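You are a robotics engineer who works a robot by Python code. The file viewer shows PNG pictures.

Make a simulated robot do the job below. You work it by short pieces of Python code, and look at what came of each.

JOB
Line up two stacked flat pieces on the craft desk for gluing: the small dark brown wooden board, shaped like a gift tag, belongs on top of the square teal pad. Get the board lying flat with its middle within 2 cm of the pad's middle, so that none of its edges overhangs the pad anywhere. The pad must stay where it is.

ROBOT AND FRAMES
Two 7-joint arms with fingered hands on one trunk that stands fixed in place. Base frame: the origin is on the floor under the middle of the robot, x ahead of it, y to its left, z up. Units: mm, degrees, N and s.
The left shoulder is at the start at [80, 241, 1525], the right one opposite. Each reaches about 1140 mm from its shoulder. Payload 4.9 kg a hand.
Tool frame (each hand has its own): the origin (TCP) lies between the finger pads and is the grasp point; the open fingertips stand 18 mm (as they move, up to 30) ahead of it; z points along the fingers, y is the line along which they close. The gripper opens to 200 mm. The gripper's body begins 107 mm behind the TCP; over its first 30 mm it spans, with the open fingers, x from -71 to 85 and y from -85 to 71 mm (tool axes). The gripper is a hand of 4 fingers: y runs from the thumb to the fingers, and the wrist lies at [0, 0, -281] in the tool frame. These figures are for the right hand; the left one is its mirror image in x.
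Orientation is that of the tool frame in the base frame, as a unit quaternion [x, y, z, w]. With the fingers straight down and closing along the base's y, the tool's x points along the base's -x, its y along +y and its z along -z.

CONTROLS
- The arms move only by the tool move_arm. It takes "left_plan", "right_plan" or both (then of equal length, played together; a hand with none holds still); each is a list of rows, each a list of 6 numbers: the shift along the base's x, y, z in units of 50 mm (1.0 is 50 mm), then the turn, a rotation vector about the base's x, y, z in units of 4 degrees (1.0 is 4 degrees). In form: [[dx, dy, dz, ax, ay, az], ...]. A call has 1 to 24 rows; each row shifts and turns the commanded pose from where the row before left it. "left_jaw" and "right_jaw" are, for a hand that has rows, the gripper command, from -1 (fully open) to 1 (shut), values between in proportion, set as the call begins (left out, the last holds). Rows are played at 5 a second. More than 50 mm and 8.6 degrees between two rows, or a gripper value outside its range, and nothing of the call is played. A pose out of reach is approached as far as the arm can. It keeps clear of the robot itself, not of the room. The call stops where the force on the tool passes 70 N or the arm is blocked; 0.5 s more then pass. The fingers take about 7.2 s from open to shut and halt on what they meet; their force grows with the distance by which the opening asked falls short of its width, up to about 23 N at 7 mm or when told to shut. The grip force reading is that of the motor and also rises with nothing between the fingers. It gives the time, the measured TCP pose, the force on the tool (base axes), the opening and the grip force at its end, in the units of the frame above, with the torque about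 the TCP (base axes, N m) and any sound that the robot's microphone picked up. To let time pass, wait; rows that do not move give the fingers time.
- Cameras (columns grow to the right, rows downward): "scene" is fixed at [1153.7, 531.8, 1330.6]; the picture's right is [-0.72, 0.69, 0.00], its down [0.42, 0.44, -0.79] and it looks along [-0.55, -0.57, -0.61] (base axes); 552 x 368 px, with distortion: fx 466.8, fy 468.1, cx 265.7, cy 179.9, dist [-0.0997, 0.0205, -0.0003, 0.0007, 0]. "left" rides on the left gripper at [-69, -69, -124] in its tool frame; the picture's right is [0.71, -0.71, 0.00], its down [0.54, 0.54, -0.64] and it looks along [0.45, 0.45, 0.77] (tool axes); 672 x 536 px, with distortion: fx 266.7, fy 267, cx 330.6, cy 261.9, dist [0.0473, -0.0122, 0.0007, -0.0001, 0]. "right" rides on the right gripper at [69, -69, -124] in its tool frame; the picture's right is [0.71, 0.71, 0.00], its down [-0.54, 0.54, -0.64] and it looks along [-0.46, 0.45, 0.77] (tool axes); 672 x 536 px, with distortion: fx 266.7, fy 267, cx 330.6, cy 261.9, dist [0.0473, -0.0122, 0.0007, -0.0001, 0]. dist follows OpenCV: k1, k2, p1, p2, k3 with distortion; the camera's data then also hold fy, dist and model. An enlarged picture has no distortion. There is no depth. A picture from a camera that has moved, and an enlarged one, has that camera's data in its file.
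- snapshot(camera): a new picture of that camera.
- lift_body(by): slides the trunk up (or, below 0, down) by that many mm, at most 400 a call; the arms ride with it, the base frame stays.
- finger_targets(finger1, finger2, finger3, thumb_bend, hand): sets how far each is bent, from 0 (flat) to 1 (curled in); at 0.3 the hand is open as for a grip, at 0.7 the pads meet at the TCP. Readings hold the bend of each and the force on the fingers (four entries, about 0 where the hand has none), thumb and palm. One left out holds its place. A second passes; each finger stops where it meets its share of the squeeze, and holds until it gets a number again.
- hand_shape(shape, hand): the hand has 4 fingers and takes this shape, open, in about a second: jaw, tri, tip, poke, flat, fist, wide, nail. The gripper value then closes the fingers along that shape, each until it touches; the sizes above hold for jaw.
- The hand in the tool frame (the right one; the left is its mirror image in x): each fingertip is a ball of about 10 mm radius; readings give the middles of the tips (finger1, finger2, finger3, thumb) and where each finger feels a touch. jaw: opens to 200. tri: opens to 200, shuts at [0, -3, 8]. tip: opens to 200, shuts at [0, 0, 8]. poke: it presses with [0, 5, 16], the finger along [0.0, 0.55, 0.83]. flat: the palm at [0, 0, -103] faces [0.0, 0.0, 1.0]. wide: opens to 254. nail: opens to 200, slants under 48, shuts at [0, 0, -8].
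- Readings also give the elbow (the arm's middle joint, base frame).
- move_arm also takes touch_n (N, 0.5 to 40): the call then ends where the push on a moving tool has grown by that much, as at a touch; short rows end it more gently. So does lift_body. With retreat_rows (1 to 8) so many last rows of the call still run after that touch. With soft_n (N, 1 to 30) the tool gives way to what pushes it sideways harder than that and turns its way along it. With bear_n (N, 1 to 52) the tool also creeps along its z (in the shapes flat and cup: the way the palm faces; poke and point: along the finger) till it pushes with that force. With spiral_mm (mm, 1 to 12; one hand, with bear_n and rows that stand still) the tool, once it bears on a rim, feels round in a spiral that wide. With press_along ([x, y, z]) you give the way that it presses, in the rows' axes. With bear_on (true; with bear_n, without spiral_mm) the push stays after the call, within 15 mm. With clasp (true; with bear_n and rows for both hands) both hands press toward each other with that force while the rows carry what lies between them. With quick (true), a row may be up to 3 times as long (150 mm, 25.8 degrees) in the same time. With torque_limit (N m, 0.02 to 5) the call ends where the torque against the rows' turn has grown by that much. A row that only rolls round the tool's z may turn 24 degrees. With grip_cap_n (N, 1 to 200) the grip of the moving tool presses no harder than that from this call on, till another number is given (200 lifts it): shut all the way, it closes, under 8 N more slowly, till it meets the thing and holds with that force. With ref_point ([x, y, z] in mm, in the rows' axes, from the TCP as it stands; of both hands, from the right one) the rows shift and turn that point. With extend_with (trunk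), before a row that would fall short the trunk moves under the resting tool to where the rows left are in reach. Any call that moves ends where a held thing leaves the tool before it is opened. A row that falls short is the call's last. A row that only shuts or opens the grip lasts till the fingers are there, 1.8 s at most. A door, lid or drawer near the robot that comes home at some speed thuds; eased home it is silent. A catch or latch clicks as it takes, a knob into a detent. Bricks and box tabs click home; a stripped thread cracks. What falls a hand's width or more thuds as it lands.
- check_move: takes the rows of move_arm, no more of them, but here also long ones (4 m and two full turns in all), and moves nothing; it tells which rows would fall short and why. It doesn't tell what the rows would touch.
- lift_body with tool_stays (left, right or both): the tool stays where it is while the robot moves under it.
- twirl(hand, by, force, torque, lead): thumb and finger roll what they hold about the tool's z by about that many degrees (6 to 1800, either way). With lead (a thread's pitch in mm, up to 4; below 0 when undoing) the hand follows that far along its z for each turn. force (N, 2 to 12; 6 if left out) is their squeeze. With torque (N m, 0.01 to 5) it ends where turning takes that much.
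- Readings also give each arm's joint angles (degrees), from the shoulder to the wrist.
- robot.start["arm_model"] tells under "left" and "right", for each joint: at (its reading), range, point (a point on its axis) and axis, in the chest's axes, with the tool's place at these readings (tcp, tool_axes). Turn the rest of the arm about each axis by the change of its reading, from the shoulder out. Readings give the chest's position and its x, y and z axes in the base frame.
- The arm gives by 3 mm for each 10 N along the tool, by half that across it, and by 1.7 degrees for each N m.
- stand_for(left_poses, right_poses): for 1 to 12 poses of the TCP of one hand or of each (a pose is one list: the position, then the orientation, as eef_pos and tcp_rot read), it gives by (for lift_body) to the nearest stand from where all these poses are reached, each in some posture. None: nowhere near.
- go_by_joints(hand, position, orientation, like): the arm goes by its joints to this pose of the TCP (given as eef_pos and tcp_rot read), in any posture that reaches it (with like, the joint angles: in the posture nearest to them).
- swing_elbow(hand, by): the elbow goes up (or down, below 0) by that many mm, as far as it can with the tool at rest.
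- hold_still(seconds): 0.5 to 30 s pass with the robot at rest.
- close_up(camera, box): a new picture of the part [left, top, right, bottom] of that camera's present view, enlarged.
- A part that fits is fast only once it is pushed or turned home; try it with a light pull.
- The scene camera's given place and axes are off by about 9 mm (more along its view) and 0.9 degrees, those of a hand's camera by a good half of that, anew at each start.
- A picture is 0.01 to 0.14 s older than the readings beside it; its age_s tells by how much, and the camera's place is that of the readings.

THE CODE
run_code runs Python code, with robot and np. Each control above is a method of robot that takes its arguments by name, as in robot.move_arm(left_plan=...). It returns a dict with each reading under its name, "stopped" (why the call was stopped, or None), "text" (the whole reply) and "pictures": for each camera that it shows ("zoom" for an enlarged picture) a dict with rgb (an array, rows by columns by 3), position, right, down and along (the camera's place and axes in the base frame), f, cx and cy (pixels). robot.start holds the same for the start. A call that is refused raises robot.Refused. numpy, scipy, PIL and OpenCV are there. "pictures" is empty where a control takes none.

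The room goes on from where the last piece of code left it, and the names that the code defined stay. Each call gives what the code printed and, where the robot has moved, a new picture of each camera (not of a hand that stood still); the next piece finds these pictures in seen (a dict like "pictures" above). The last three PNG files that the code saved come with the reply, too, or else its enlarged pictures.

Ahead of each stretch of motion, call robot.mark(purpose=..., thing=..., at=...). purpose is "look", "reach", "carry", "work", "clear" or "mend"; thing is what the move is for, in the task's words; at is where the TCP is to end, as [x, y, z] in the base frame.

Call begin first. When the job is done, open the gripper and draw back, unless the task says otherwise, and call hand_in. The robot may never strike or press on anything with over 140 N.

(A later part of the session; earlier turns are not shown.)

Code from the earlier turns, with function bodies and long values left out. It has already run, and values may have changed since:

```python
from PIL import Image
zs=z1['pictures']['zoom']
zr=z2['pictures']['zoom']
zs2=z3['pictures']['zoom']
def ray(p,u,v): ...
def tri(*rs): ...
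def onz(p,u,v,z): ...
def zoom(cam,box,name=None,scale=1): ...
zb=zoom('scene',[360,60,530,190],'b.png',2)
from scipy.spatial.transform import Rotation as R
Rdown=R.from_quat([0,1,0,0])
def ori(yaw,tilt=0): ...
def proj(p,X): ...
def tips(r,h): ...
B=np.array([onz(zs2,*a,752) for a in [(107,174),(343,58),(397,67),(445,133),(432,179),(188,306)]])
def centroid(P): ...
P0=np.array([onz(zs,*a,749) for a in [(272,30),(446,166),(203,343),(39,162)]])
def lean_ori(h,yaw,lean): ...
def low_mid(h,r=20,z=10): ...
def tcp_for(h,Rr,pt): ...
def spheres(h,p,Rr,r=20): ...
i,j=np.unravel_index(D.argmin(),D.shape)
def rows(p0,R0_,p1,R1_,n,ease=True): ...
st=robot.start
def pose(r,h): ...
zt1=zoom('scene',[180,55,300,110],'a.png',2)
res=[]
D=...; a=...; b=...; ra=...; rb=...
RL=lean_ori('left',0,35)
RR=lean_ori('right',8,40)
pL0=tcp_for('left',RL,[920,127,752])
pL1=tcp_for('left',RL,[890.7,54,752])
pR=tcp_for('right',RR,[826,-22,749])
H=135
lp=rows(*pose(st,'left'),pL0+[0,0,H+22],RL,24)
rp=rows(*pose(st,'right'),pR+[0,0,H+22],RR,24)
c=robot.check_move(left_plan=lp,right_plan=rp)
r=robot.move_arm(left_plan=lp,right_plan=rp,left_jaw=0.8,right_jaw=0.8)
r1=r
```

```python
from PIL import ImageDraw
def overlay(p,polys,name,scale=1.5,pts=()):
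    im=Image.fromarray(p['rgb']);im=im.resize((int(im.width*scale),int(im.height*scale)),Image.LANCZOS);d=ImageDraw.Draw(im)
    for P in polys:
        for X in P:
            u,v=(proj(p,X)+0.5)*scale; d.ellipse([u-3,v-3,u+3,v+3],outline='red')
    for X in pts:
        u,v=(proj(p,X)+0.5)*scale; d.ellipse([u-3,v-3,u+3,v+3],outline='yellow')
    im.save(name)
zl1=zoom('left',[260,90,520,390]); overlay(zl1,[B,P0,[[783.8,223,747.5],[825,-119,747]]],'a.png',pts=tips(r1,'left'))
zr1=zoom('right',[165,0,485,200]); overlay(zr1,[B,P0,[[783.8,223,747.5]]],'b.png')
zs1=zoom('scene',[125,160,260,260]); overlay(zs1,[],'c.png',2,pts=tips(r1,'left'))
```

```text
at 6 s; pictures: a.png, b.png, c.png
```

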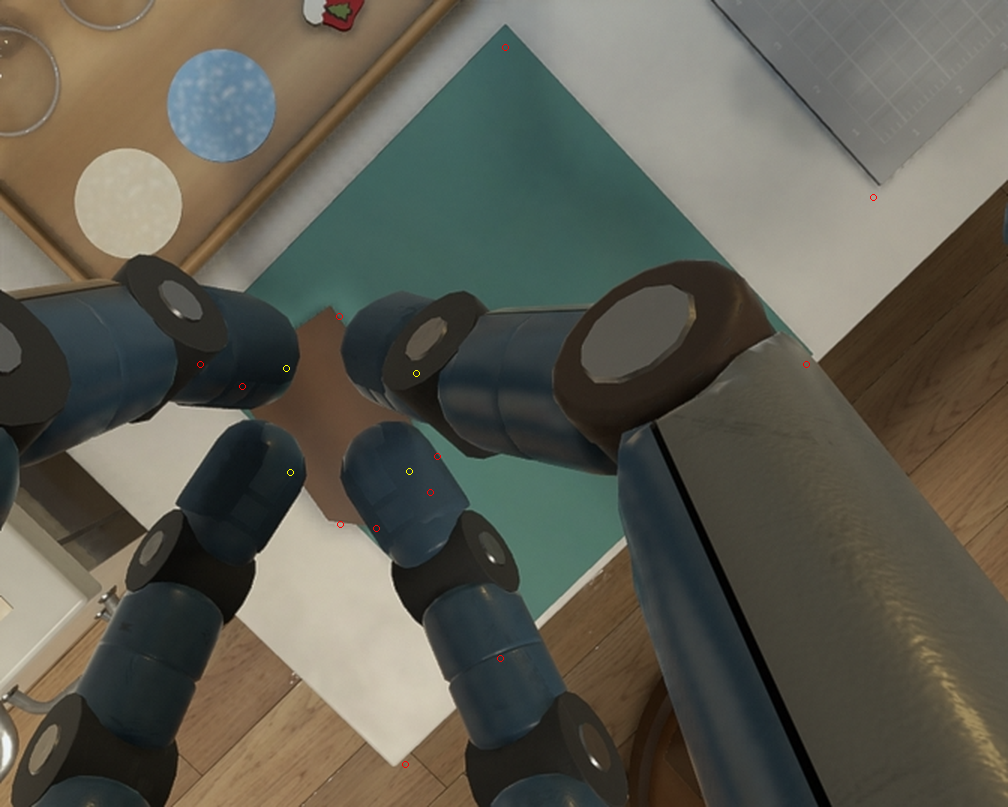

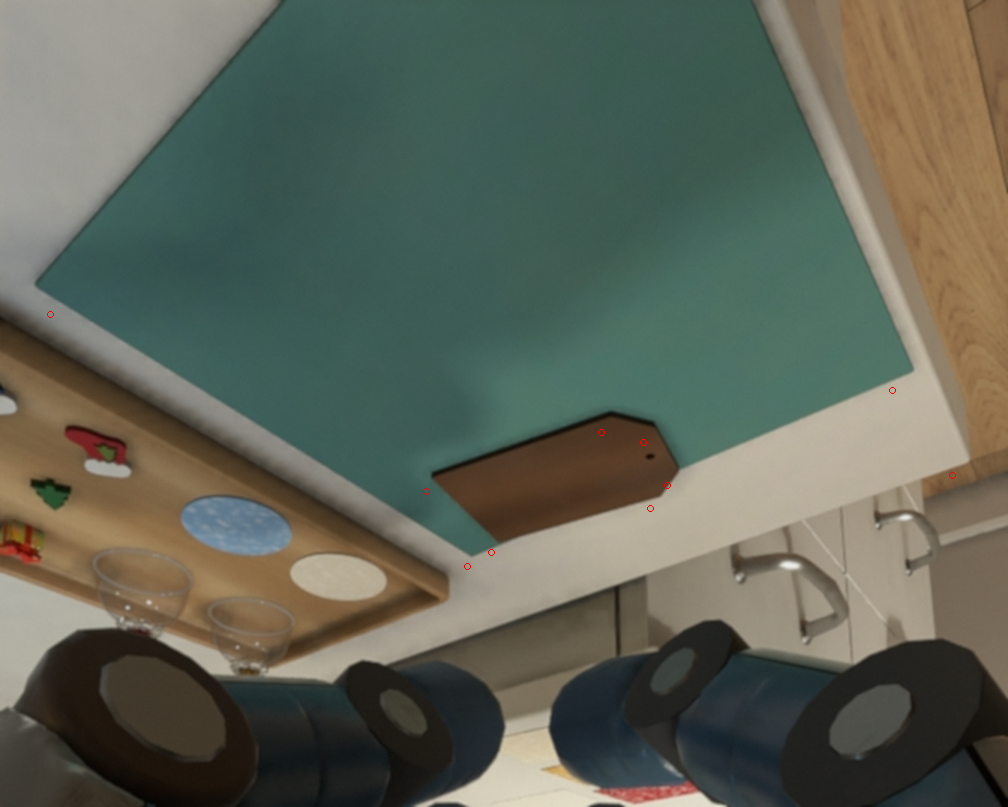

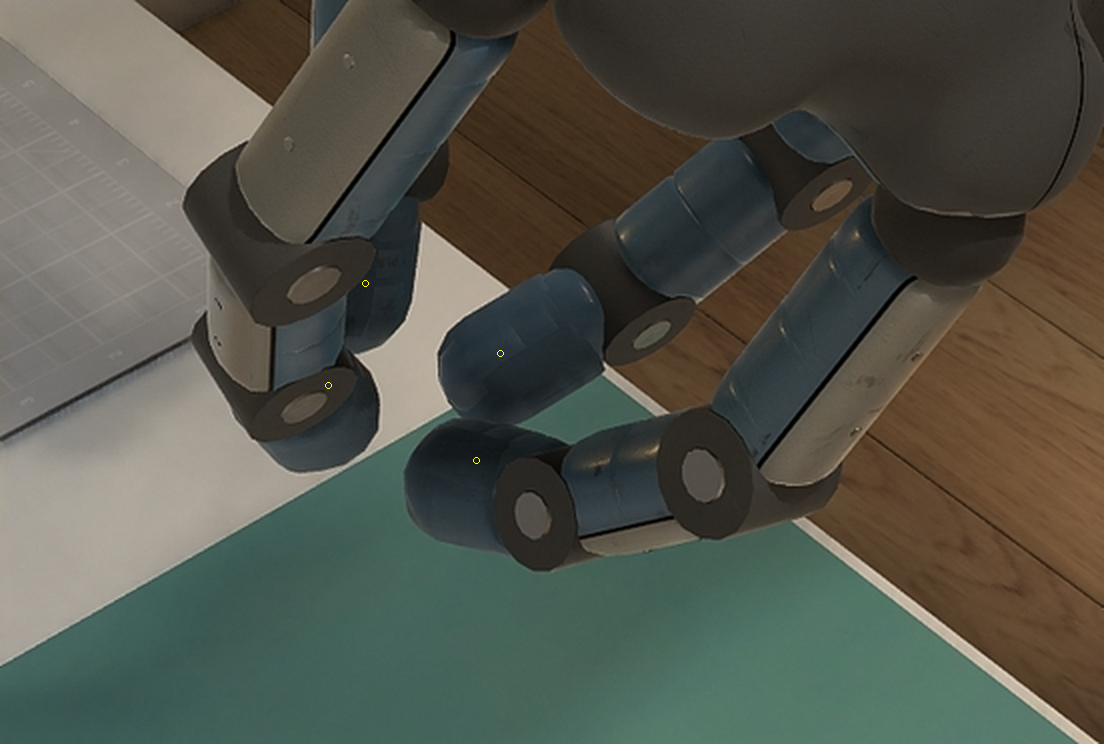

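```python
from scipy.optimize import least_squares
def sc(uv,s): return (uv[0]/s-0.5,uv[1]/s-0.5) if s!=1 else uv
obs=[]  # (cam, picture, point name or fixed xyz, uv, sigma px)
def add(cam,p,d,s=1,sig=1.5):
    for k,uv in d.items(): obs.append((cam,p,k,sc(uv,s),sig))
add('scene',zs,dict(A=(272,30),B=(446,166),C=(203,343),D=(39,162),T=(524,221),M=(185,10),hole=(325,219.5)))
add('scene',zs2,dict(b1=(107,174),b2=(343,58),b3=(397,67),b4=(445,133),b5=(432,179),b6=(188,306),hole=(399.5,108.5)),sig=2.5)
add('right',zr,dict(A=(199,74),B=(541,284),C=(268,430),T=(641,333),hole=(376.5,350),b1=(214,375),b2=(335,328),b3=(370,330),b4=(405,357),b5=(403,376),b6=(285,419)),sig=2.5)
add('right',zr1,dict(D=(36,285),B=(913,371),C=(472,556),T=(969,462),hole=(650,456.5),b1=(433,477),b2=(611,417),b3=(654,427),b4=(679,470),b5=(662,495),b6=(498,541)),1.5,2)
add('left',zl1,dict(D=(506,25),M=(879,184),T=(395,767),b1=(331,306),b5=(329,520),A=(813,356)),1.5,1.5)
fixed=[]
def addtips(cam,p,T,uvs,s,sig_mm=1.2):
    for t,uv in zip(T,uvs):
        if uv is not None: fixed.append((cam,p,t,sc(uv,s),sig_mm*p['f']/((t-p['position'])@p['along'])))
addtips('scene',zb,tips(st,'left'),[(254,617),(860,617),(662,317),(152,316)],2,1.5)
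addtips('scene',zt1,tips(st,'right'),[(942,136),(941,440),(194,441),(285,140)],2,1.5)
addtips('scene',zs1,tips(r1,'left'),[(316,408),(467,480),(497,366),(354,293)],2)
addtips('left',zl1,tips(r1,'left'),[(246,355),(260,465),(386,467),(395,352)],1.5)
def corr(p,c):
    M=np.stack([p['right'],p['down'],p['along']],1); M2=M@R.from_rotvec(np.radians(c[3:])).as_matrix()
    q=dict(p); q['position']=p['position']+M@c[:3]; q['right'],q['down'],q['along']=M2.T; return q
names=['A','B','C','D','T','M','hole','b1','b2','b3','b4','b5','b6']
X0=np.vstack([P0,[[783.8,223,747],[825,-119,749],[881,135,752]],B])[:,:2]
dz=dict(zip(names,[0,0,0,0,-2,0]+[3]*7))
cams=['scene','left','right']
zprior=[]
def unpack(x):
    C={k:x[6*i:6*i+6] for i,k in enumerate(cams)}; z=x[18]
    return C,{n:np.r_[x[19+2*i:21+2*i],z+dz[n]] for i,n in enumerate(names)}
def resid(x):
    C,X=unpack(x);e=[]
    for cam,p,k,uv,s in obs: e+=list((proj(corr(p,C[cam]),X[k])-uv)/s)
    for cam,p,t,uv,s in fixed: e+=list((proj(corr(p,C[cam]),t)-uv)/s)
    e+=list(C['scene']/[6,6,9,.6,.6,.6])+list(C['left']/[4,4,5,.4,.4,.4])+list(C['right']/[4,4,5,.4,.4,.4])
    e+=[(x[18]-z)/s for z,s in zprior]
    return np.array(e)
sol=least_squares(resid,np.r_[np.zeros(18),749,X0.ravel()],loss='soft_l1')
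C,X=unpack(sol.x);print(C,np.sqrt(np.mean(sol.fun**2)),np.abs(sol.fun).max())
for n in names: print(n,X[n])
Pd=np.array([X[n] for n in 'ABCD']);Bd=np.array([X['b%d'%i] for i in range(1,7)])
print('pad',centroid(Pd),'board',centroid(Bd),(Bd[0]+Bd[5]+Bd[2]+Bd[3])/4)
# knuckles of left finger2 in the tool frame
pl,Rl=pose(r1,'left');q=corr(zs1,C['scene'])
for uv,xf in [((533,515),-12),((703,475),-14)]:
    o,d=ray(q,*sc(uv,2));o=Rl.inv().apply(o-pl);d=Rl.inv().apply(d);k=o+d*(xf-o[0])/d[0]
    print(k,'height over tip centre, L',RL.apply([0,k[1]-20,k[2]-8])[2],'R',RR.apply([0,-(k[1]-20),k[2]-8])[2])
```

```text
{'scene': array([ 6.56,  0.77,  6.08,  0.17, -0.52,  0.62]), 'left': array([ 5.05,  1.67, 11.2 ,  0.04,  0.41, -0.06]), 'right': array([-2.08,  1.27,  7.64, -0.16, -0.22, -0.12])} 0.5059955140433975 2.2390789862767537
A [789.68 -48.9  751.16]
B [789.82 149.87 751.16]
C [988.43 150.4  751.16]
D [989.32 -49.02 751.16]
T [785.1  219.32 749.16]
M [ 825.11 -118.91  751.16]
hole [880.86 130.83 754.16]
b1 [957.78  89.52 754.16]
b2 [881.12 103.06 754.16]
b3 [871.34 117.29 754.16]
b4 [876.8  146.96 754.16]
b5 [890.47 157.74 754.16]
b6 [967.08 143.96 754.16]
pad [889.37  50.5 ] board [919.49 124.36] [918.25 124.43 754.16]
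[-12.    41.01 -11.42] height over tip centre, L 7.389005275212279 R 5.329352206176299
[-14.    60.91 -48.9 ] height over tip centre, L 30.013450284188313 R 24.989598541449425
at 6 s; pictures: none, as the robot has not moved
```

```python
z_=zoom('left',[560,130,672,270],'a.png',1.5)
z_=zoom('scene',[168,188,212,242],'b.png',2)
z_=zoom('right',[275,185,400,310],'c.png',1.5)
```

```text
at 6 s; pictures: a.png, b.png, c.png
```

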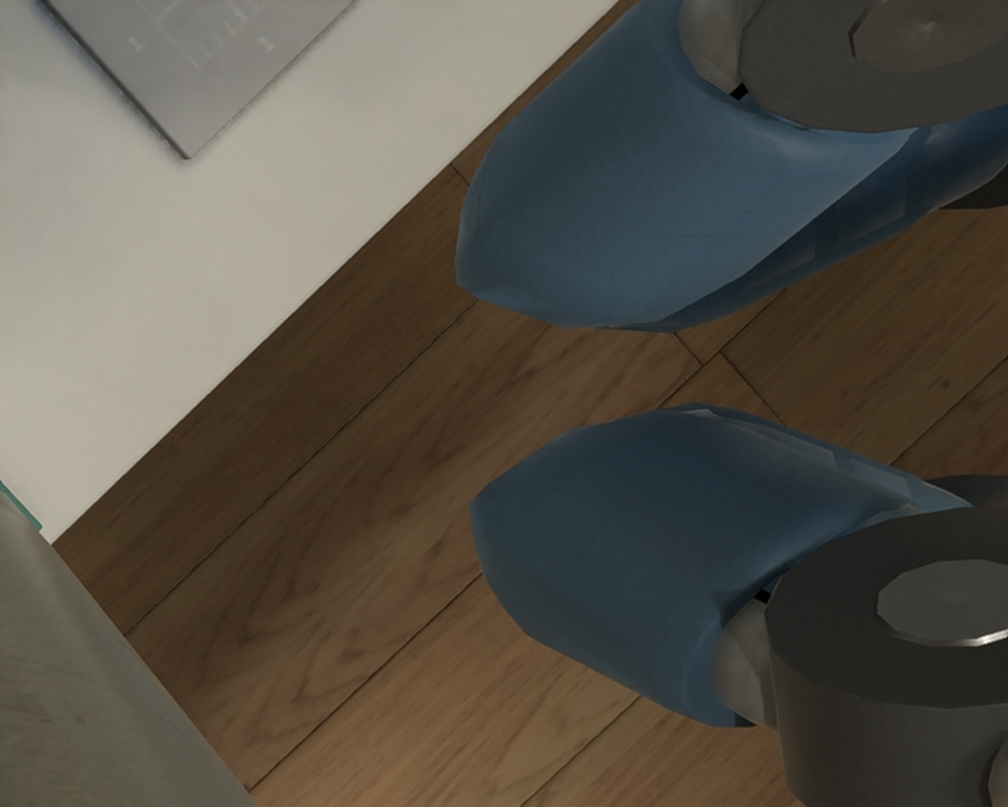

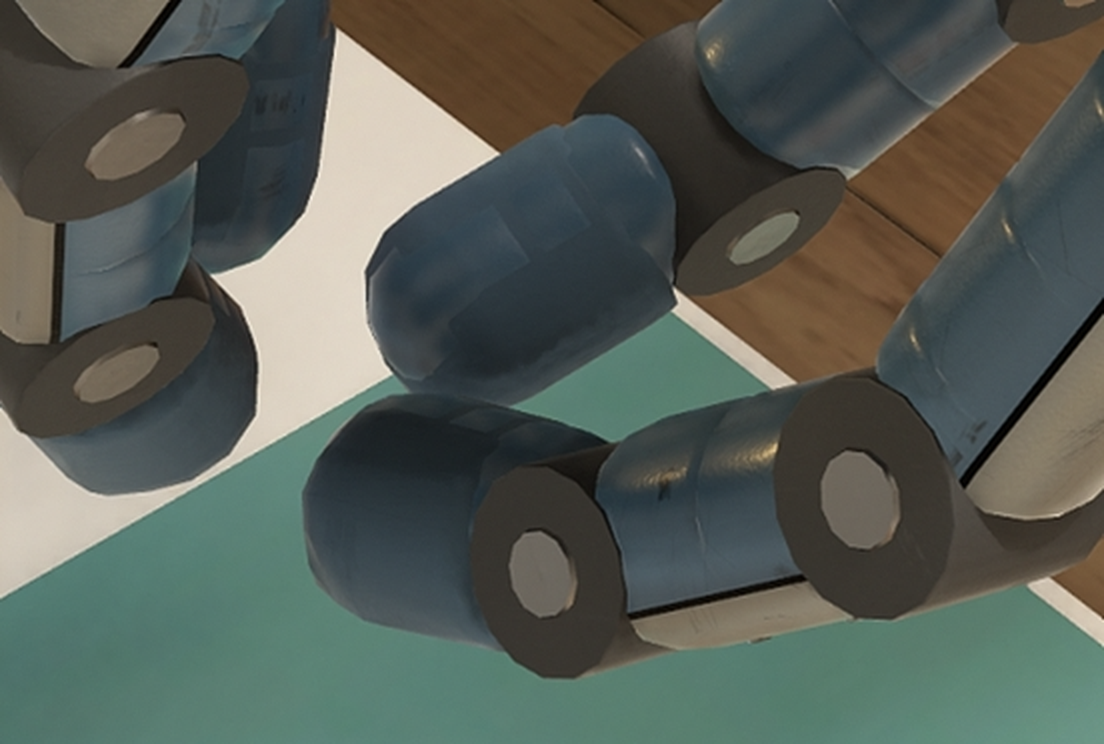

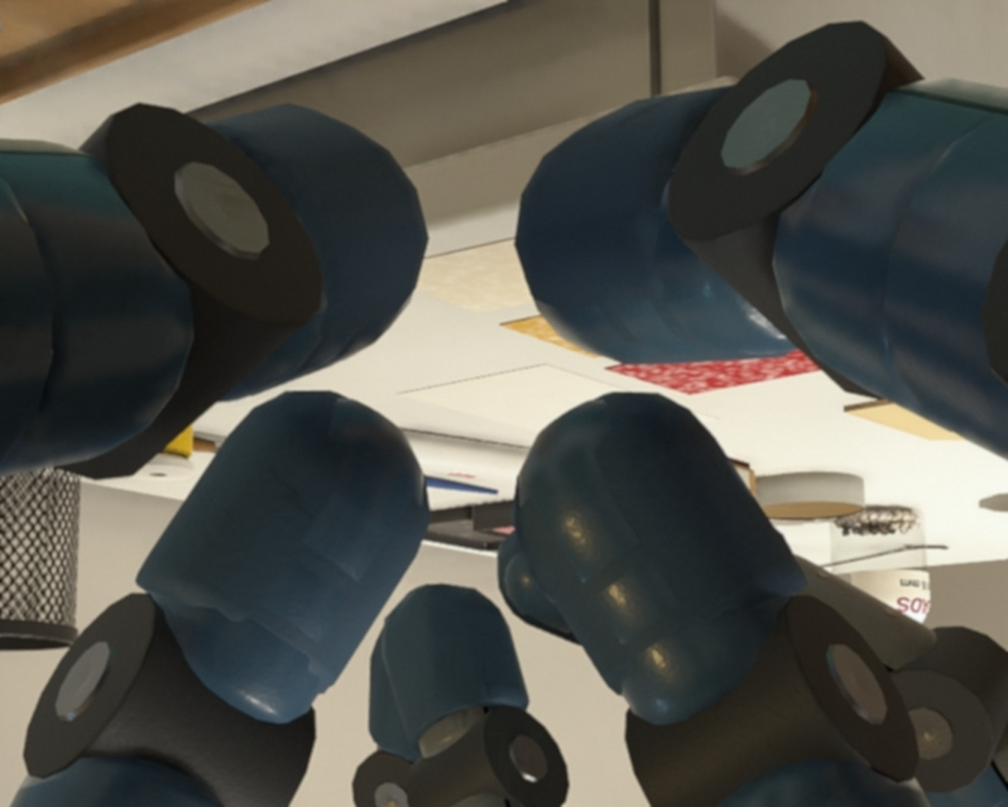

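```python
print(tips(r1,'left'),tips(r1,'right'))
robot.mark(purpose='reach',thing='wooden board and teal pad',at=[float(v) for v in np.array(r1['left_eef_pos'])+[0,0,-135]])
r=r2=robot.lift_body(by=-135)
print(r['text']);print(tips(r,'left'),tips(r,'right'))
```

```text
[[943.55 120.68 936.82]
 [927.25 137.95 920.55]
 [907.54 117.76 920.6 ]
 [923.31 101.92 936.51]] [[813.96 -14.58 917.22]
 [826.79   2.29 934.75]
 [849.51 -15.62 935.34]
 [836.51 -32.48 917.48]]
time: 8.3
left_eef_pos: [922.6, 122.0, 801.0]
left_tcp_rot: [0.0, 0.954, -0.212, 0.213]
left_ft_force: [-0.3, -0.4, 0.2]
left_moment: [-0.02, 0.02, 0.0]
left_opening: 19.7
left_grasp_force: 0.1
left_shape: jaw
left_bend: [0.66, 0.66, 0.66, 0.66]
left_finger forces: [0.0, 0.1, 0.0, 0.0, 0.0, 0.1]
left_fingertips: [[-20.1, -0.4, 8.4], [-0.2, 20.4, 8.1], [19.5, 0.2, 8.1], [0.1, -19.2, 7.9]]
left_joint angles: [-2.6, 38.4, 4.4, 53.3, 23.7, -67.6, 83.9]
left_elbow: [390.9, 229.8, 1066.0]
right_eef_pos: [827.7, -20.0, 797.9]
right_tcp_rot: [-0.063, 0.938, 0.258, 0.222]
right_ft_force: [-0.7, -0.3, -0.6]
right_moment: [0.0, 0.01, 0.0]
right_opening: 19.9
right_grasp_force: 0.2
right_shape: jaw
right_bend: [0.66, 0.66, 0.66, 0.66]
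right_finger forces: [0.0, 0.1, 0.0, 0.0, 0.0, 0.0]
right_fingertips: [[19.7, 0.8, 8.2], [0.3, 20.3, 8.3], [-20.2, -0.1, 7.4], [-0.5, -19.7, 7.5]]
right_joint angles: [-7.3, 24.8, 0.6, 73.2, 29.2, -70.5, -94.1]
right_elbow: [304.2, -214.0, 1000.4]
trunk travel left (down, up): [-408.0, 432.0]
chest position: [7.6, -0.7, 1388.2]
chest axes: [[1.0, 0.0, -0.0049], [0.0, 1.0, -0.0002], [0.0049, 0.0002, 1.0]]
[[944.25 120.05 802.44]
 [927.91 137.31 786.2 ]
 [908.18 117.15 786.36]
 [923.99 101.32 802.25]] [[813.06 -15.18 783.12]
 [825.89   1.69 800.65]
 [848.61 -16.22 801.24]
 [835.61 -33.08 783.38]]
at 8 s; pictures: scene, right, left
```

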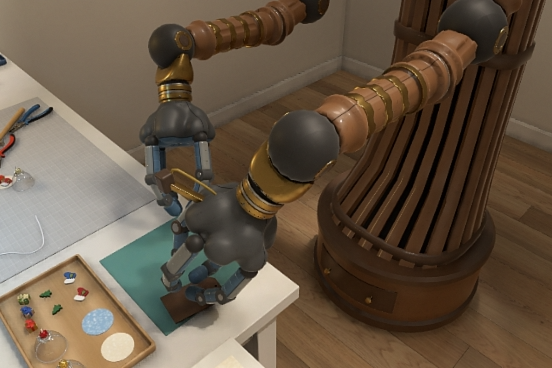

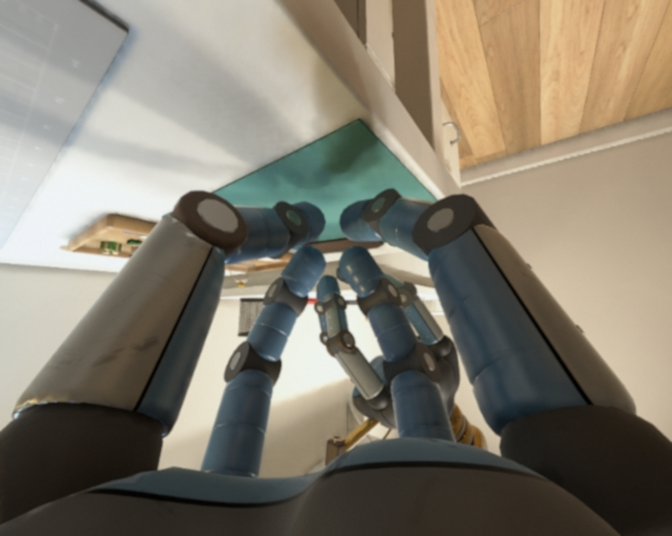

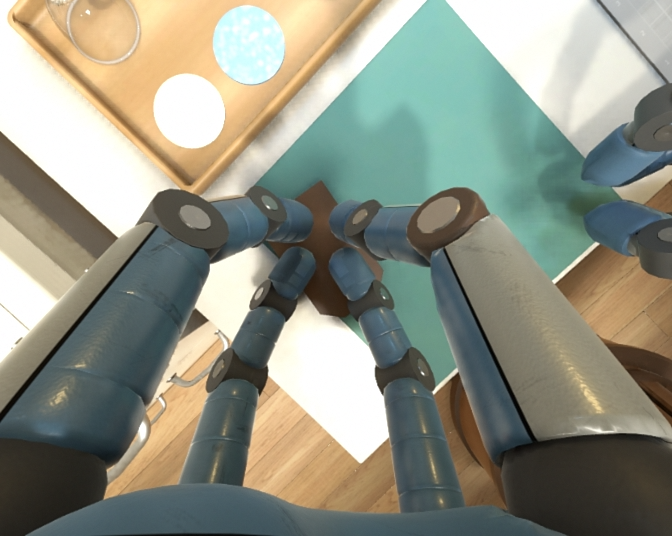

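```python
def spheres(h,p,Rr):
    S=[]
    for d in ([1,0],[0,1],[-1,0],[0,-1]):
        for rr,z,rad in [(20,8,11),(41,-11,14),(51,-30,12),(61,-49,18),(57,-80,14),(53,-115,18)]:
            S.append([d[0]*rr,d[1]*rr,z,rad])
    S+= [[0,0,-140,70],[0,0,-220,40],[0,0,-281,55],[69*(1 if h=='right' else -1),-69,-128,25]]
    S=np.array(S,float);return p+Rr.apply(S[:,:3]),S[:,3]
pl,Rl=pose(r2,'left');pr,Rr=pose(r2,'right')
a,ra=spheres('left',pl+[-30,-77,-22],Rl);b,rb=spheres('right',pr+[0,0,-22],Rr)
print('gap',(np.linalg.norm(a[:,None]-b[None],axis=2)-ra[:,None]-rb[None]).min())
print('A in right cam',proj(corr(seen['right'],C['right']),X['A']),'b1,b5 in left cam',[proj(corr(seen['left'],C['left']),X[k]) for k in ('b1','b5','T')])
seen2=dict(seen)
def brief(r):
    print('stopped:',r['stopped'],'t',r['time'])
    for h in ('left','right'):
        print(h,r[h+'_eef_pos'],'F',r[h+'_ft_force'],'ff',r[h+'_finger forces'],'open',r[h+'_opening']); print(tips(r,h).round(1).tolist())
robot.mark(purpose='reach',thing='teal pad',at=[float(v) for v in pr+[0,0,-23]])
r=robot.move_arm(right_plan=[[0,0,-d/50,0,0,0] for d in (4,5,5,3,2,2,1.5,1.5,1.5,1.5,1.5,1.5,1.5)],touch_n=3)
brief(r)
if r['stopped']:
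    robot.mark(purpose='work',thing='teal pad',at=[float(v) for v in r['right_eef_pos']])
    r=robot.move_arm(right_plan=[[0]*6]*3,bear_n=9,press_along=[0,0,-1],bear_on=True)
    print(r['text']);brief(r)
r3=r
```

```text
gap 16.832224949688253
A in right cam [367.23 117.43] b1,b5 in left cam [array([322.37, 180.43]), array([321.65, 314.49]), array([361.85, 463.4 ])]
stopped: stopped in row 8 (right hand): the force on the tool changed by as much as was asked; the commanded pose now lies on the row's line, as far along as the tool got t 10.4
left [922.4, 122.3, 800.8] F [0.0, 0.7, 0.4] ff [0.0, 0.0, 0.0, 0.0, 0.0, 0.0] open 19.7
[[944.0, 120.3, 802.3], [927.8, 137.6, 786.0], [908.0, 117.5, 786.2], [923.7, 101.6, 802.1]]
right [828.3, -19.0, 778.3] F [0.2, -1.3, 1.7] ff [0.1, 0.0, 0.0, 0.1, 2.2, 0.2] open 19.6
[[813.7, -14.2, 763.5], [826.5, 2.7, 781.0], [849.2, -15.2, 781.7], [835.3, -31.3, 763.6]]
time: 11.4
left_eef_pos: [922.2, 122.1, 800.8]
left_tcp_rot: [0.001, 0.954, -0.213, 0.213]
left_ft_force: [0.3, -0.8, -0.4]
left_mean force: [0.06, 0.0, -0.16]
left_moment: [-0.01, 0.02, -0.02]
left_opening: 19.7
left_grasp_force: 0.0
left_shape: jaw
left_bend: [0.66, 0.66, 0.66, 0.66]
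left_finger forces: [0.0, 0.1, 0.0, 0.1, 0.1, 0.0]
left_fingertips: [[-20.1, -0.4, 8.4], [-0.2, 20.4, 8.1], [19.5, 0.2, 8.1], [0.1, -19.2, 7.9]]
left_joint angles: [-2.5, 38.4, 4.4, 53.2, 23.7, -67.6, 83.9]
left_elbow: [390.9, 229.8, 1066.0]
right_eef_pos: [829.0, -19.8, 777.4]
right_tcp_rot: [-0.062, 0.938, 0.257, 0.223]
right_ft_force: [-1.7, -1.2, 6.7]
right_mean force: [-0.95, -1.15, 5.34]
right_still pressing with: 9
right_moment: [-0.04, 0.03, 0.0]
right_opening: 21.0
right_grasp_force: 0.0
right_shape: jaw
right_bend: [0.66, 0.66, 0.66, 0.66]
right_finger forces: [1.0, 0.0, 0.1, 0.0, 6.1, 0.1]
right_fingertips: [[19.1, -0.2, 8.0], [0.3, 20.3, 8.3], [-20.2, -0.1, 7.4], [-0.6, -17.8, 7.0]]
right_touch: [[25.7, -5.5, 14.8], -, -, [6.3, -18.8, 17.4]]
right_joint angles: [-7.2, 25.0, 0.5, 69.9, 29.8, -67.8, -95.8]
right_elbow: [303.4, -211.9, 1001.5]
right joints allow a turn about the tool's z of: [340.0, -80.0]
trunk travel left (down, up): [-408.0, 432.0]
chest position: [6.4, 0.5, 1389.2]
chest axes: [[1.0, 0.0, -0.0044], [0.0, 1.0, -0.0002], [0.0044, 0.0002, 1.0]]
stopped: None t 11.4
left [922.2, 122.1, 800.8] F [0.3, -0.8, -0.4] ff [0.0, 0.1, 0.0, 0.1, 0.1, 0.0] open 19.7
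[[943.8, 120.1, 802.3], [927.6, 137.4, 786.0], [907.8, 117.3, 786.2], [923.5, 101.4, 802.1]]
right [829.0, -19.8, 777.4] F [-1.7, -1.2, 6.7] ff [1.0, 0.0, 0.1, 0.0, 6.1, 0.1] open 21.0
[[815.1, -15.9, 762.6], [827.3, 1.9, 780.1], [849.9, -16.1, 780.8], [836.4, -31.5, 764.2]]
at 11 s; pictures: scene, right
```

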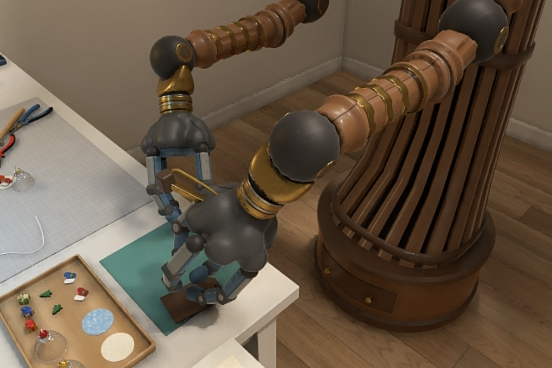

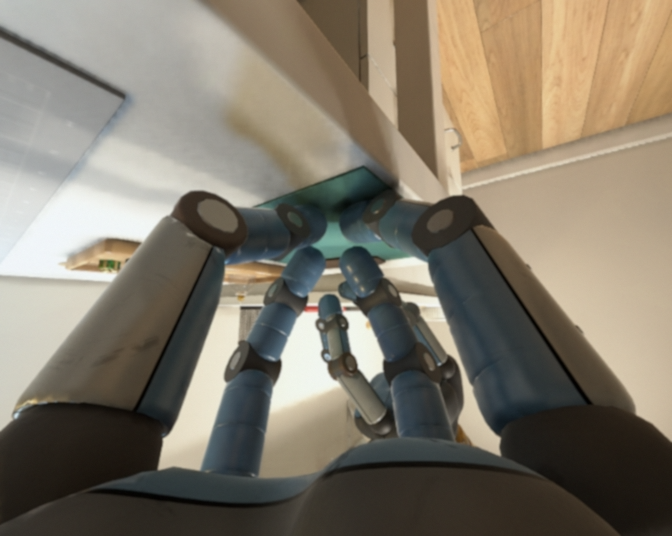

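```python
pl,Rl=pose(r3,'left')
robot.mark(purpose='reach',thing='wooden board',at=[float(v) for v in pl+[0.3,-4.5,-20]])
plan=[[0.002,-1.5/50,-4/50,0,0,0],[0.002,-1.8/50,-5/50,0,0,0],[0.002,-1.2/50,-4.5/50,0,0,0]]+[[0,0,-d/50,0,0,0] for d in (2.5,1.5,1,1,1,1,1,1,1,1,1)]
r=robot.move_arm(left_plan=plan,touch_n=2)
brief(r);print(r.get('left_touch'))
r4=r
if r['stopped'] and max(r['left_finger forces'])>0.4:
    pl,Rl=pose(r,'left'); dd=np.array([-29.5,-74,0])*0.25
    robot.mark(purpose='work',thing='wooden board',at=[float(v) for v in pl+dd*4])
    r=robot.move_arm(left_plan=rows(pl,Rl,pl+dd,Rl,6),bear_n=2.5,press_along=[0,0,-1])
    brief(r);print(r.get('left_touch'),r.get('right_still pressing with'))
r5=r
```

```text
stopped: stopped in row 12 (left hand): the force on the tool changed by as much as was asked; the commanded pose now lies on the row's line, as far along as the tool got t 14.3
left [921.9, 117.4, 779.9] F [-0.8, 0.8, 1.2] ff [0.1, 0.5, 0.9, 0.0, 0.1, 0.0] open 19.6
[[943.5, 115.4, 781.4], [926.4, 131.4, 764.8], [908.3, 112.7, 766.2], [923.2, 96.7, 781.2]]
right [828.1, -19.7, 778.7] F [-2.0, 0.3, 9.1] ff [0.0, 0.0, 0.0, 0.0, 9.5, 0.1] open 19.7
[[813.5, -15.0, 763.0], [826.3, 2.0, 781.4], [849.0, -15.9, 782.2], [836.3, -33.5, 764.1]]
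[None, [6.1, 17.3, 18.8], [16.7, 6.1, 18.7], None]
stopped: None t 16.0
left [915.2, 100.0, 780.5] F [0.6, 0.2, 2.4] ff [0.1, 2.1, 0.1, 0.1, 0.0, 0.0] open 19.4
[[936.8, 98.0, 782.0], [919.7, 114.1, 765.4], [899.6, 94.2, 765.1], [916.6, 79.3, 781.7]]
right [828.7, -21.0, 778.6] F [-2.6, -0.5, 9.5] ff [0.0, 0.0, 0.1, 0.0, 9.1, 0.0] open 19.5
[[814.1, -17.5, 763.8], [826.9, 0.7, 781.3], [849.6, -17.3, 782.1], [836.3, -33.2, 763.7]]
[None, [4.9, 18.1, 20.5], None, None] 9
at 16 s; pictures: scene, left
```

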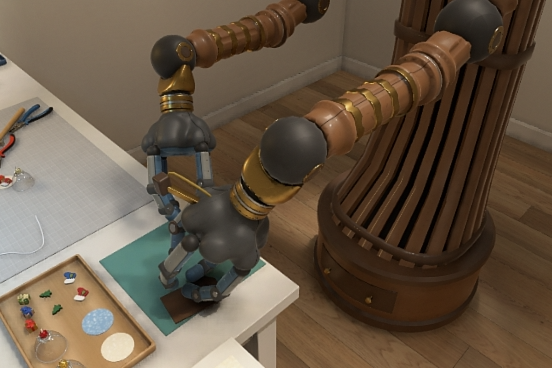

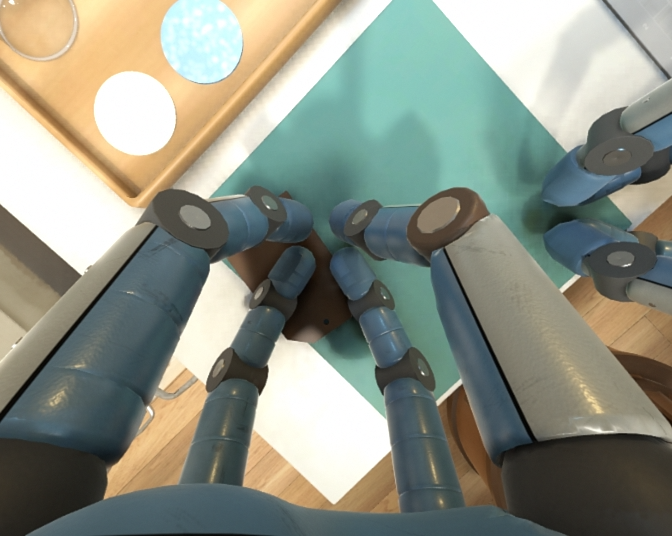

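```python
zs5=zoom('scene',[85,195,310,345]);overlay(corr(zs5,C['scene']),[Pd,Bd],'a.png',2)
zl5=zoom('left',[200,160,420,370]);overlay(corr(zl5,C['left']),[Pd,Bd,[X['hole']]],'b.png',1.5,pts=tips(r5,'left'))
pl,Rl=pose(r5,'left');pr,Rr=pose(r5,'right')
b,rb=spheres('right',pr,Rr)
def ori2(az,lean,yaw):
    a=np.array([np.cos(np.radians(az)),np.sin(np.radians(az)),0])
    return R.from_rotvec(np.cross([0,0,1],a)*np.radians(lean))*R.from_euler('z',yaw,degrees=True)*Rdown
f2=np.array([0,20,8.])
for az,lean,yaw in [(135,35,0),(135,35,30),(135,35,45),(125,35,25),(125,35,35),(120,35,20),(120,35,30),(120,38,25),(115,37,20),(110,37,15)]:
    Rn=ori2(az,lean,yaw)
    nail=min(Rn.apply([s*5.9,-2,11])[2] for s in (1,-1)); kn=Rn.apply([0,21,-19.4])[2]; f3=Rn.apply([20,-20,0])[2]
    out=[]
    for off in ([0,0],[0,-10]):
        p1=np.array([889.4+off[0],50.5+off[1],765])-Rn.apply(f2);a,ra=spheres('left',p1,Rn)
        D=np.linalg.norm(a[:,None]-b[None],axis=2)-ra[:,None]-rb[None];out.append((round(D.min()),[int(v) for v in np.unravel_index(D.argmin(),D.shape)]))
    p0=np.array([919,120,765])-Rn.apply(f2)
    print(az,lean,yaw,'nail %.1f knuckle %.1f f3 %.1f'%(nail+10,kn,f3),out,'reach %.0f'%np.linalg.norm(p0+Rn.apply([0,0,-281])-[82,241,1389]),'turn %.0f'%np.degrees((Rn*Rl.inv()).magnitude()),robot.check_move(left_plan=rows(pl,Rl,p0,Rn,3,False)+rows(p0,Rn,p1,Rn,3,False))['text'].split('\n')[0])
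```

```text
135 35 0 nail -0.6 knuckle 7.4 f3 0.0 [(5, [19, 13]), (-3, [19, 13])] reach 812 turn 0 every row is in reach
135 35 30 nail 1.2 knuckle 4.3 f3 8.1 [(-11, [3, 7]), (-18, [3, 7])] reach 819 turn 30 every row is in reach
135 35 45 nail 2.1 knuckle 3.8 f3 11.5 [(-4, [3, 7]), (-5, [3, 7])] reach 822 turn 45 every row is in reach
125 35 25 nail 1.5 knuckle 4.0 f3 9.3 [(-2, [3, 7]), (-11, [3, 7])] reach 837 turn 28 every row is in reach
125 35 35 nail 2.1 knuckle 3.8 f3 11.5 [(-1, [3, 7]), (-7, [3, 7])] reach 840 turn 37 every row is in reach
120 35 20 nail 1.5 knuckle 4.0 f3 9.3 [(3, [3, 7]), (-6, [3, 7])] reach 847 turn 24 every row is in reach
120 35 30 nail 2.1 knuckle 3.8 f3 11.5 [(2, [3, 7]), (-5, [3, 7])] reach 850 turn 34 every row is in reach
120 38 25 nail 2.2 knuckle 2.4 f3 11.2 [(3, [3, 7]), (-6, [3, 7])] reach 847 turn 30 every row is in reach
115 37 20 nail 2.1 knuckle 2.9 f3 10.9 [(7, [3, 7]), (-1, [3, 7])] reach 858 turn 27 every row is in reach
110 37 15 nail 2.1 knuckle 2.9 f3 10.9 [(13, [3, 7]), (3, [3, 7])] reach 870 turn 25 every row is in reach
at 16 s; pictures: scene, a.png, b.png
```

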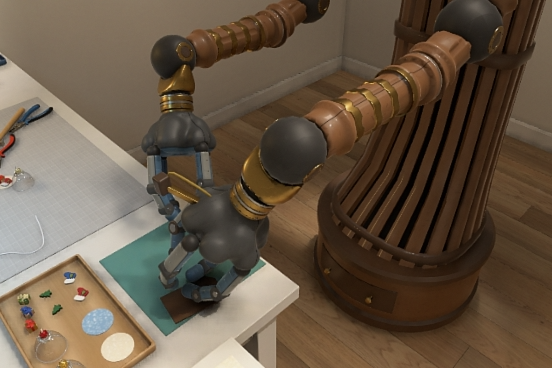

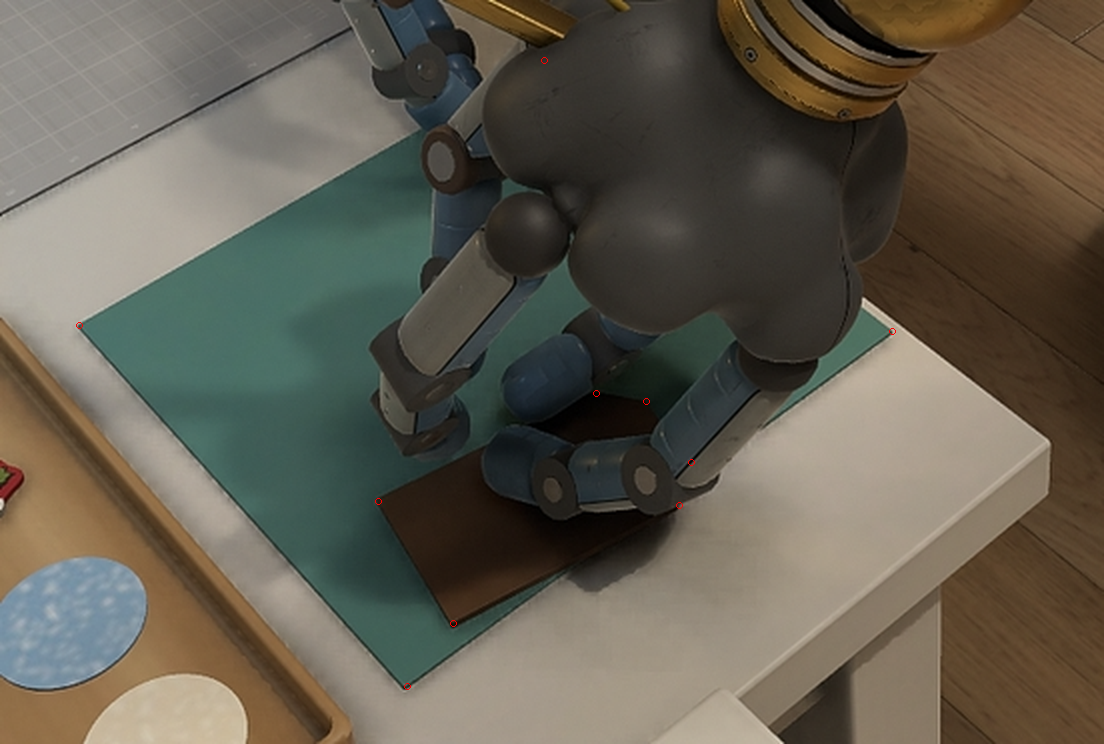

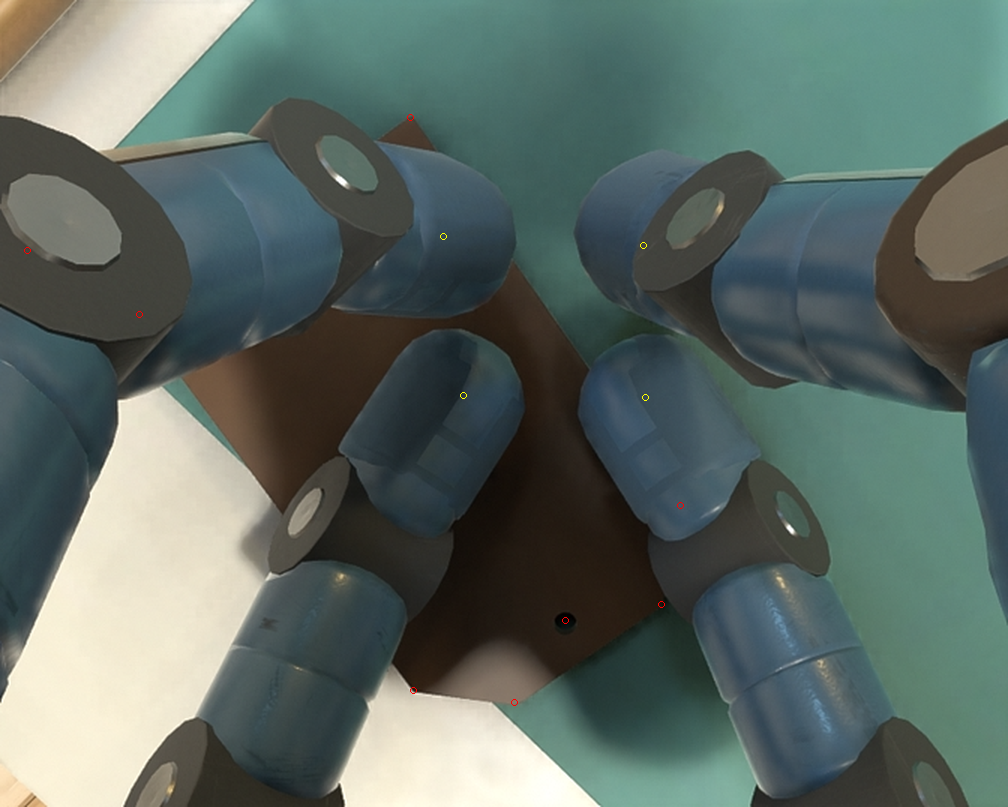

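```python
for az,lean,yaw in [(135,35,45),(135,36,50),(130,36,40),(130,36,45),(140,36,50)]:
    Rn=ori2(az,lean,yaw)
    nail=min(Rn.apply([s*5.9,-2,11])[2] for s in (1,-1))
    for off in ([10,0],[10,10],[15,5],[15,10],[20,0],[20,8]):
        p1=np.array([889.4+off[0],50.5+off[1],765])-Rn.apply(f2);a,ra=spheres('left',p1,Rn)
        D=np.linalg.norm(a[:,None]-b[None],axis=2)-ra[:,None]-rb[None];i,j=np.unravel_index(D.argmin(),D.shape)
        p0=np.array([919+off[0],124.4+off[1],765])-Rn.apply(f2)
        print(az,lean,yaw,off,'nail %.1f gap %.0f'%(nail+10,D.min()),i,j,a[i]-b[j],'reach %.0f'%np.linalg.norm(p0+Rn.apply([0,0,-281])-[82,241,1389]))
```

```text
135 35 45 [10, 0] nail 2.1 gap 4 3 7 [29.9  10.25 17.53] reach 831
135 35 45 [10, 10] nail 2.1 gap 8 3 7 [29.9  20.25 17.53] reach 831
135 35 45 [15, 5] nail 2.1 gap 10 3 7 [34.9  15.25 17.53] reach 836
135 35 45 [15, 10] nail 2.1 gap 12 3 7 [34.9  20.25 17.53] reach 836
135 35 45 [20, 0] nail 2.1 gap 13 3 7 [39.9  10.25 17.53] reach 840
135 35 45 [20, 8] nail 2.1 gap 15 3 7 [39.9  18.25 17.53] reach 840
135 36 50 [10, 0] nail 2.0 gap 8 3 7 [33.58  9.37 20.32] reach 831
135 36 50 [10, 10] nail 2.0 gap 12 3 7 [33.58 19.37 20.32] reach 831
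135 36 50 [15, 5] nail 2.0 gap 14 3 7 [38.58 14.37 20.32] reach 835
135 36 50 [15, 10] nail 2.0 gap 16 3 7 [38.58 19.37 20.32] reach 835
135 36 50 [20, 0] nail 2.0 gap 17 3 7 [43.58  9.37 20.32] reach 840
135 36 50 [20, 8] nail 2.0 gap 19 3 7 [43.58 17.37 20.32] reach 840
130 36 40 [10, 0] nail 2.3 gap 4 3 7 [26.7  15.91 17.24] reach 838
130 36 40 [10, 10] nail 2.3 gap 9 3 7 [26.7  25.91 17.24] reach 839
130 36 40 [15, 5] nail 2.3 gap 10 3 7 [31.7  20.91 17.24] reach 843
130 36 40 [15, 10] nail 2.3 gap 12 3 7 [31.7  25.91 17.24] reach 843
130 36 40 [20, 0] nail 2.3 gap 12 3 7 [36.7  15.91 17.24] reach 847
130 36 40 [20, 8] nail 2.3 gap 15 3 7 [36.7  23.91 17.24] reach 847
130 36 45 [10, 0] nail 2.0 gap 8 3 7 [30.94 13.93 20.32] reach 840
130 36 45 [10, 10] nail 2.0 gap 12 3 7 [30.94 23.93 20.32] reach 840
130 36 45 [15, 5] nail 2.0 gap 13 3 7 [35.94 18.93 20.32] reach 844
130 36 45 [15, 10] nail 2.0 gap 16 3 7 [35.94 23.93 20.32] reach 844
130 36 45 [20, 0] nail 2.0 gap 16 3 7 [40.94 13.93 20.32] reach 849
130 36 45 [20, 8] nail 2.0 gap 19 3 7 [40.94 21.93 20.32] reach 849
140 36 50 [10, 0] nail 2.3 gap 5 3 7 [32.09  6.26 17.24] reach 822
140 36 50 [10, 10] nail 2.3 gap 8 3 7 [32.09 16.26 17.24] reach 822
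140 36 50 [15, 5] nail 2.3 gap 10 3 7 [37.09 11.26 17.24] reach 826
140 36 50 [15, 10] nail 2.3 gap 12 3 7 [37.09 16.26 17.24] reach 826
140 36 50 [20, 0] nail 2.3 gap 13 3 13 [-4.02 41.42 17.21] reach 831
140 36 50 [20, 8] nail 2.3 gap 16 3 7 [42.09 14.26 17.24] reach 831
at 16 s; pictures: none, as the robot has not moved
```

```python
Rn=ori2(135,35,50)
pl,Rl=pose(r5,'left')
c0=pl+Rl.apply(f2); c1=np.array([934,132.4,c0[2]])
s=[0,0,0.06,0.18,0.33,0.49,0.65,0.80,0.93,1.0]
hz=[0,4,6.5,7,7,7,6.5,6,5,4]
rv=(Rn*Rl.inv()).as_rotvec()
PP=[]
for si,h_ in zip(s,hz):
    Ri=R.from_rotvec(rv*si)*Rl; PP.append((c0+(c1-c0)*si+[0,0,h_]-Ri.apply(f2),Ri))
plan=[rows(*PP[i],*PP[i+1],1,False)[0] for i in range(len(PP)-1)]
robot.mark(purpose='mend',thing='wooden board',at=[float(v) for v in PP[-1][0]-[0,0,5]])
r=robot.move_arm(left_plan=plan);brief(r)
r=robot.move_arm(left_plan=[[0,0,-1.2/50,0,0,0]]*8,touch_n=2);brief(r);print(r.get('left_touch'),r['left_fingertips'])
r6=r
if r['stopped'] and r['left_finger forces'][1]>0.4:
    pl,Rl=pose(r,'left'); dd=np.array([-29.5,-74,0])*0.22
    robot.mark(purpose='work',thing='wooden board',at=[float(v) for v in pl+dd/0.22])
    r=robot.move_arm(left_plan=rows(pl,Rl,pl+dd,Rl,6),bear_n=2.5,press_along=[0,0,-1])
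    brief(r);print(r.get('left_touch'),r['left_fingertips'],r.get('right_still pressing with'))
r7=r
zs7=zoom('scene',[85,195,310,345]);overlay(corr(zs7,C['scene']),[Pd,Bd],'a.png',2)
```

```text
stopped: None t 18.3
left [944.3, 124.5, 786.6] F [-1.0, 0.6, 0.1] ff [0.0, 0.0, 0.0, 0.0, 0.0, 0.0] open 20.0
[[961.1, 136.0, 778.9], [934.5, 131.4, 768.6], [934.7, 106.1, 781.4], [959.7, 111.3, 791.1]]
right [828.4, -19.4, 778.4] F [-0.8, -1.0, 9.6] ff [0.0, 0.0, 0.1, 0.1, 9.4, 0.1] open 20.8
[[813.9, -15.9, 763.5], [826.6, 2.3, 781.1], [849.3, -15.6, 781.9], [836.1, -31.6, 763.5]]
stopped: stopped in row 7 (left hand): the force on the tool changed by as much as was asked; the commanded pose now lies on the row's line, as far along as the tool got t 20.2
left [943.2, 122.8, 781.3] F [0.2, 0.5, 2.3] ff [0.0, 1.3, 0.1, 0.0, 0.1, 0.2] open 20.1
[[960.0, 134.3, 773.6], [933.4, 129.6, 765.3], [933.6, 104.4, 776.1], [958.6, 109.6, 785.8]]
right [828.4, -19.6, 778.5] F [-1.3, -1.2, 8.6] ff [0.1, 0.0, 0.0, 0.1, 9.3, 0.1] open 19.8
[[813.9, -16.1, 763.6], [826.6, 2.1, 781.2], [849.3, -15.8, 782.0], [836.1, -31.8, 763.6]]
[None, [-4.7, 25.0, 14.4], None, None] [[-20.1, -0.4, 8.4], [0.5, 18.9, 6.3], [19.9, -0.3, 7.9], [0.1, -19.2, 7.9]]
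stopped: None t 21.8
left [936.4, 107.8, 783.0] F [0.2, 0.5, 3.3] ff [0.0, 2.9, 0.1, 0.0, 0.0, 0.1] open 19.9
[[953.2, 119.4, 775.4], [927.9, 114.2, 765.6], [926.8, 89.4, 777.6], [951.8, 94.6, 787.5]]
right [828.3, -19.7, 778.5] F [-2.2, -0.4, 9.1] ff [0.0, 0.0, 0.0, 0.0, 9.1, 0.0] open 19.9
[[813.8, -16.2, 763.6], [826.5, 2.0, 781.2], [849.2, -16.0, 782.0], [836.0, -31.9, 763.6]]
[None, [-3.0, 24.7, 14.5], None, None] [[-20.1, -0.4, 8.4], [-0.1, 18.6, 8.2], [19.9, -0.3, 7.9], [0.1, -19.2, 7.9]] 9
at 23 s; pictures: scene, left, a.png
```

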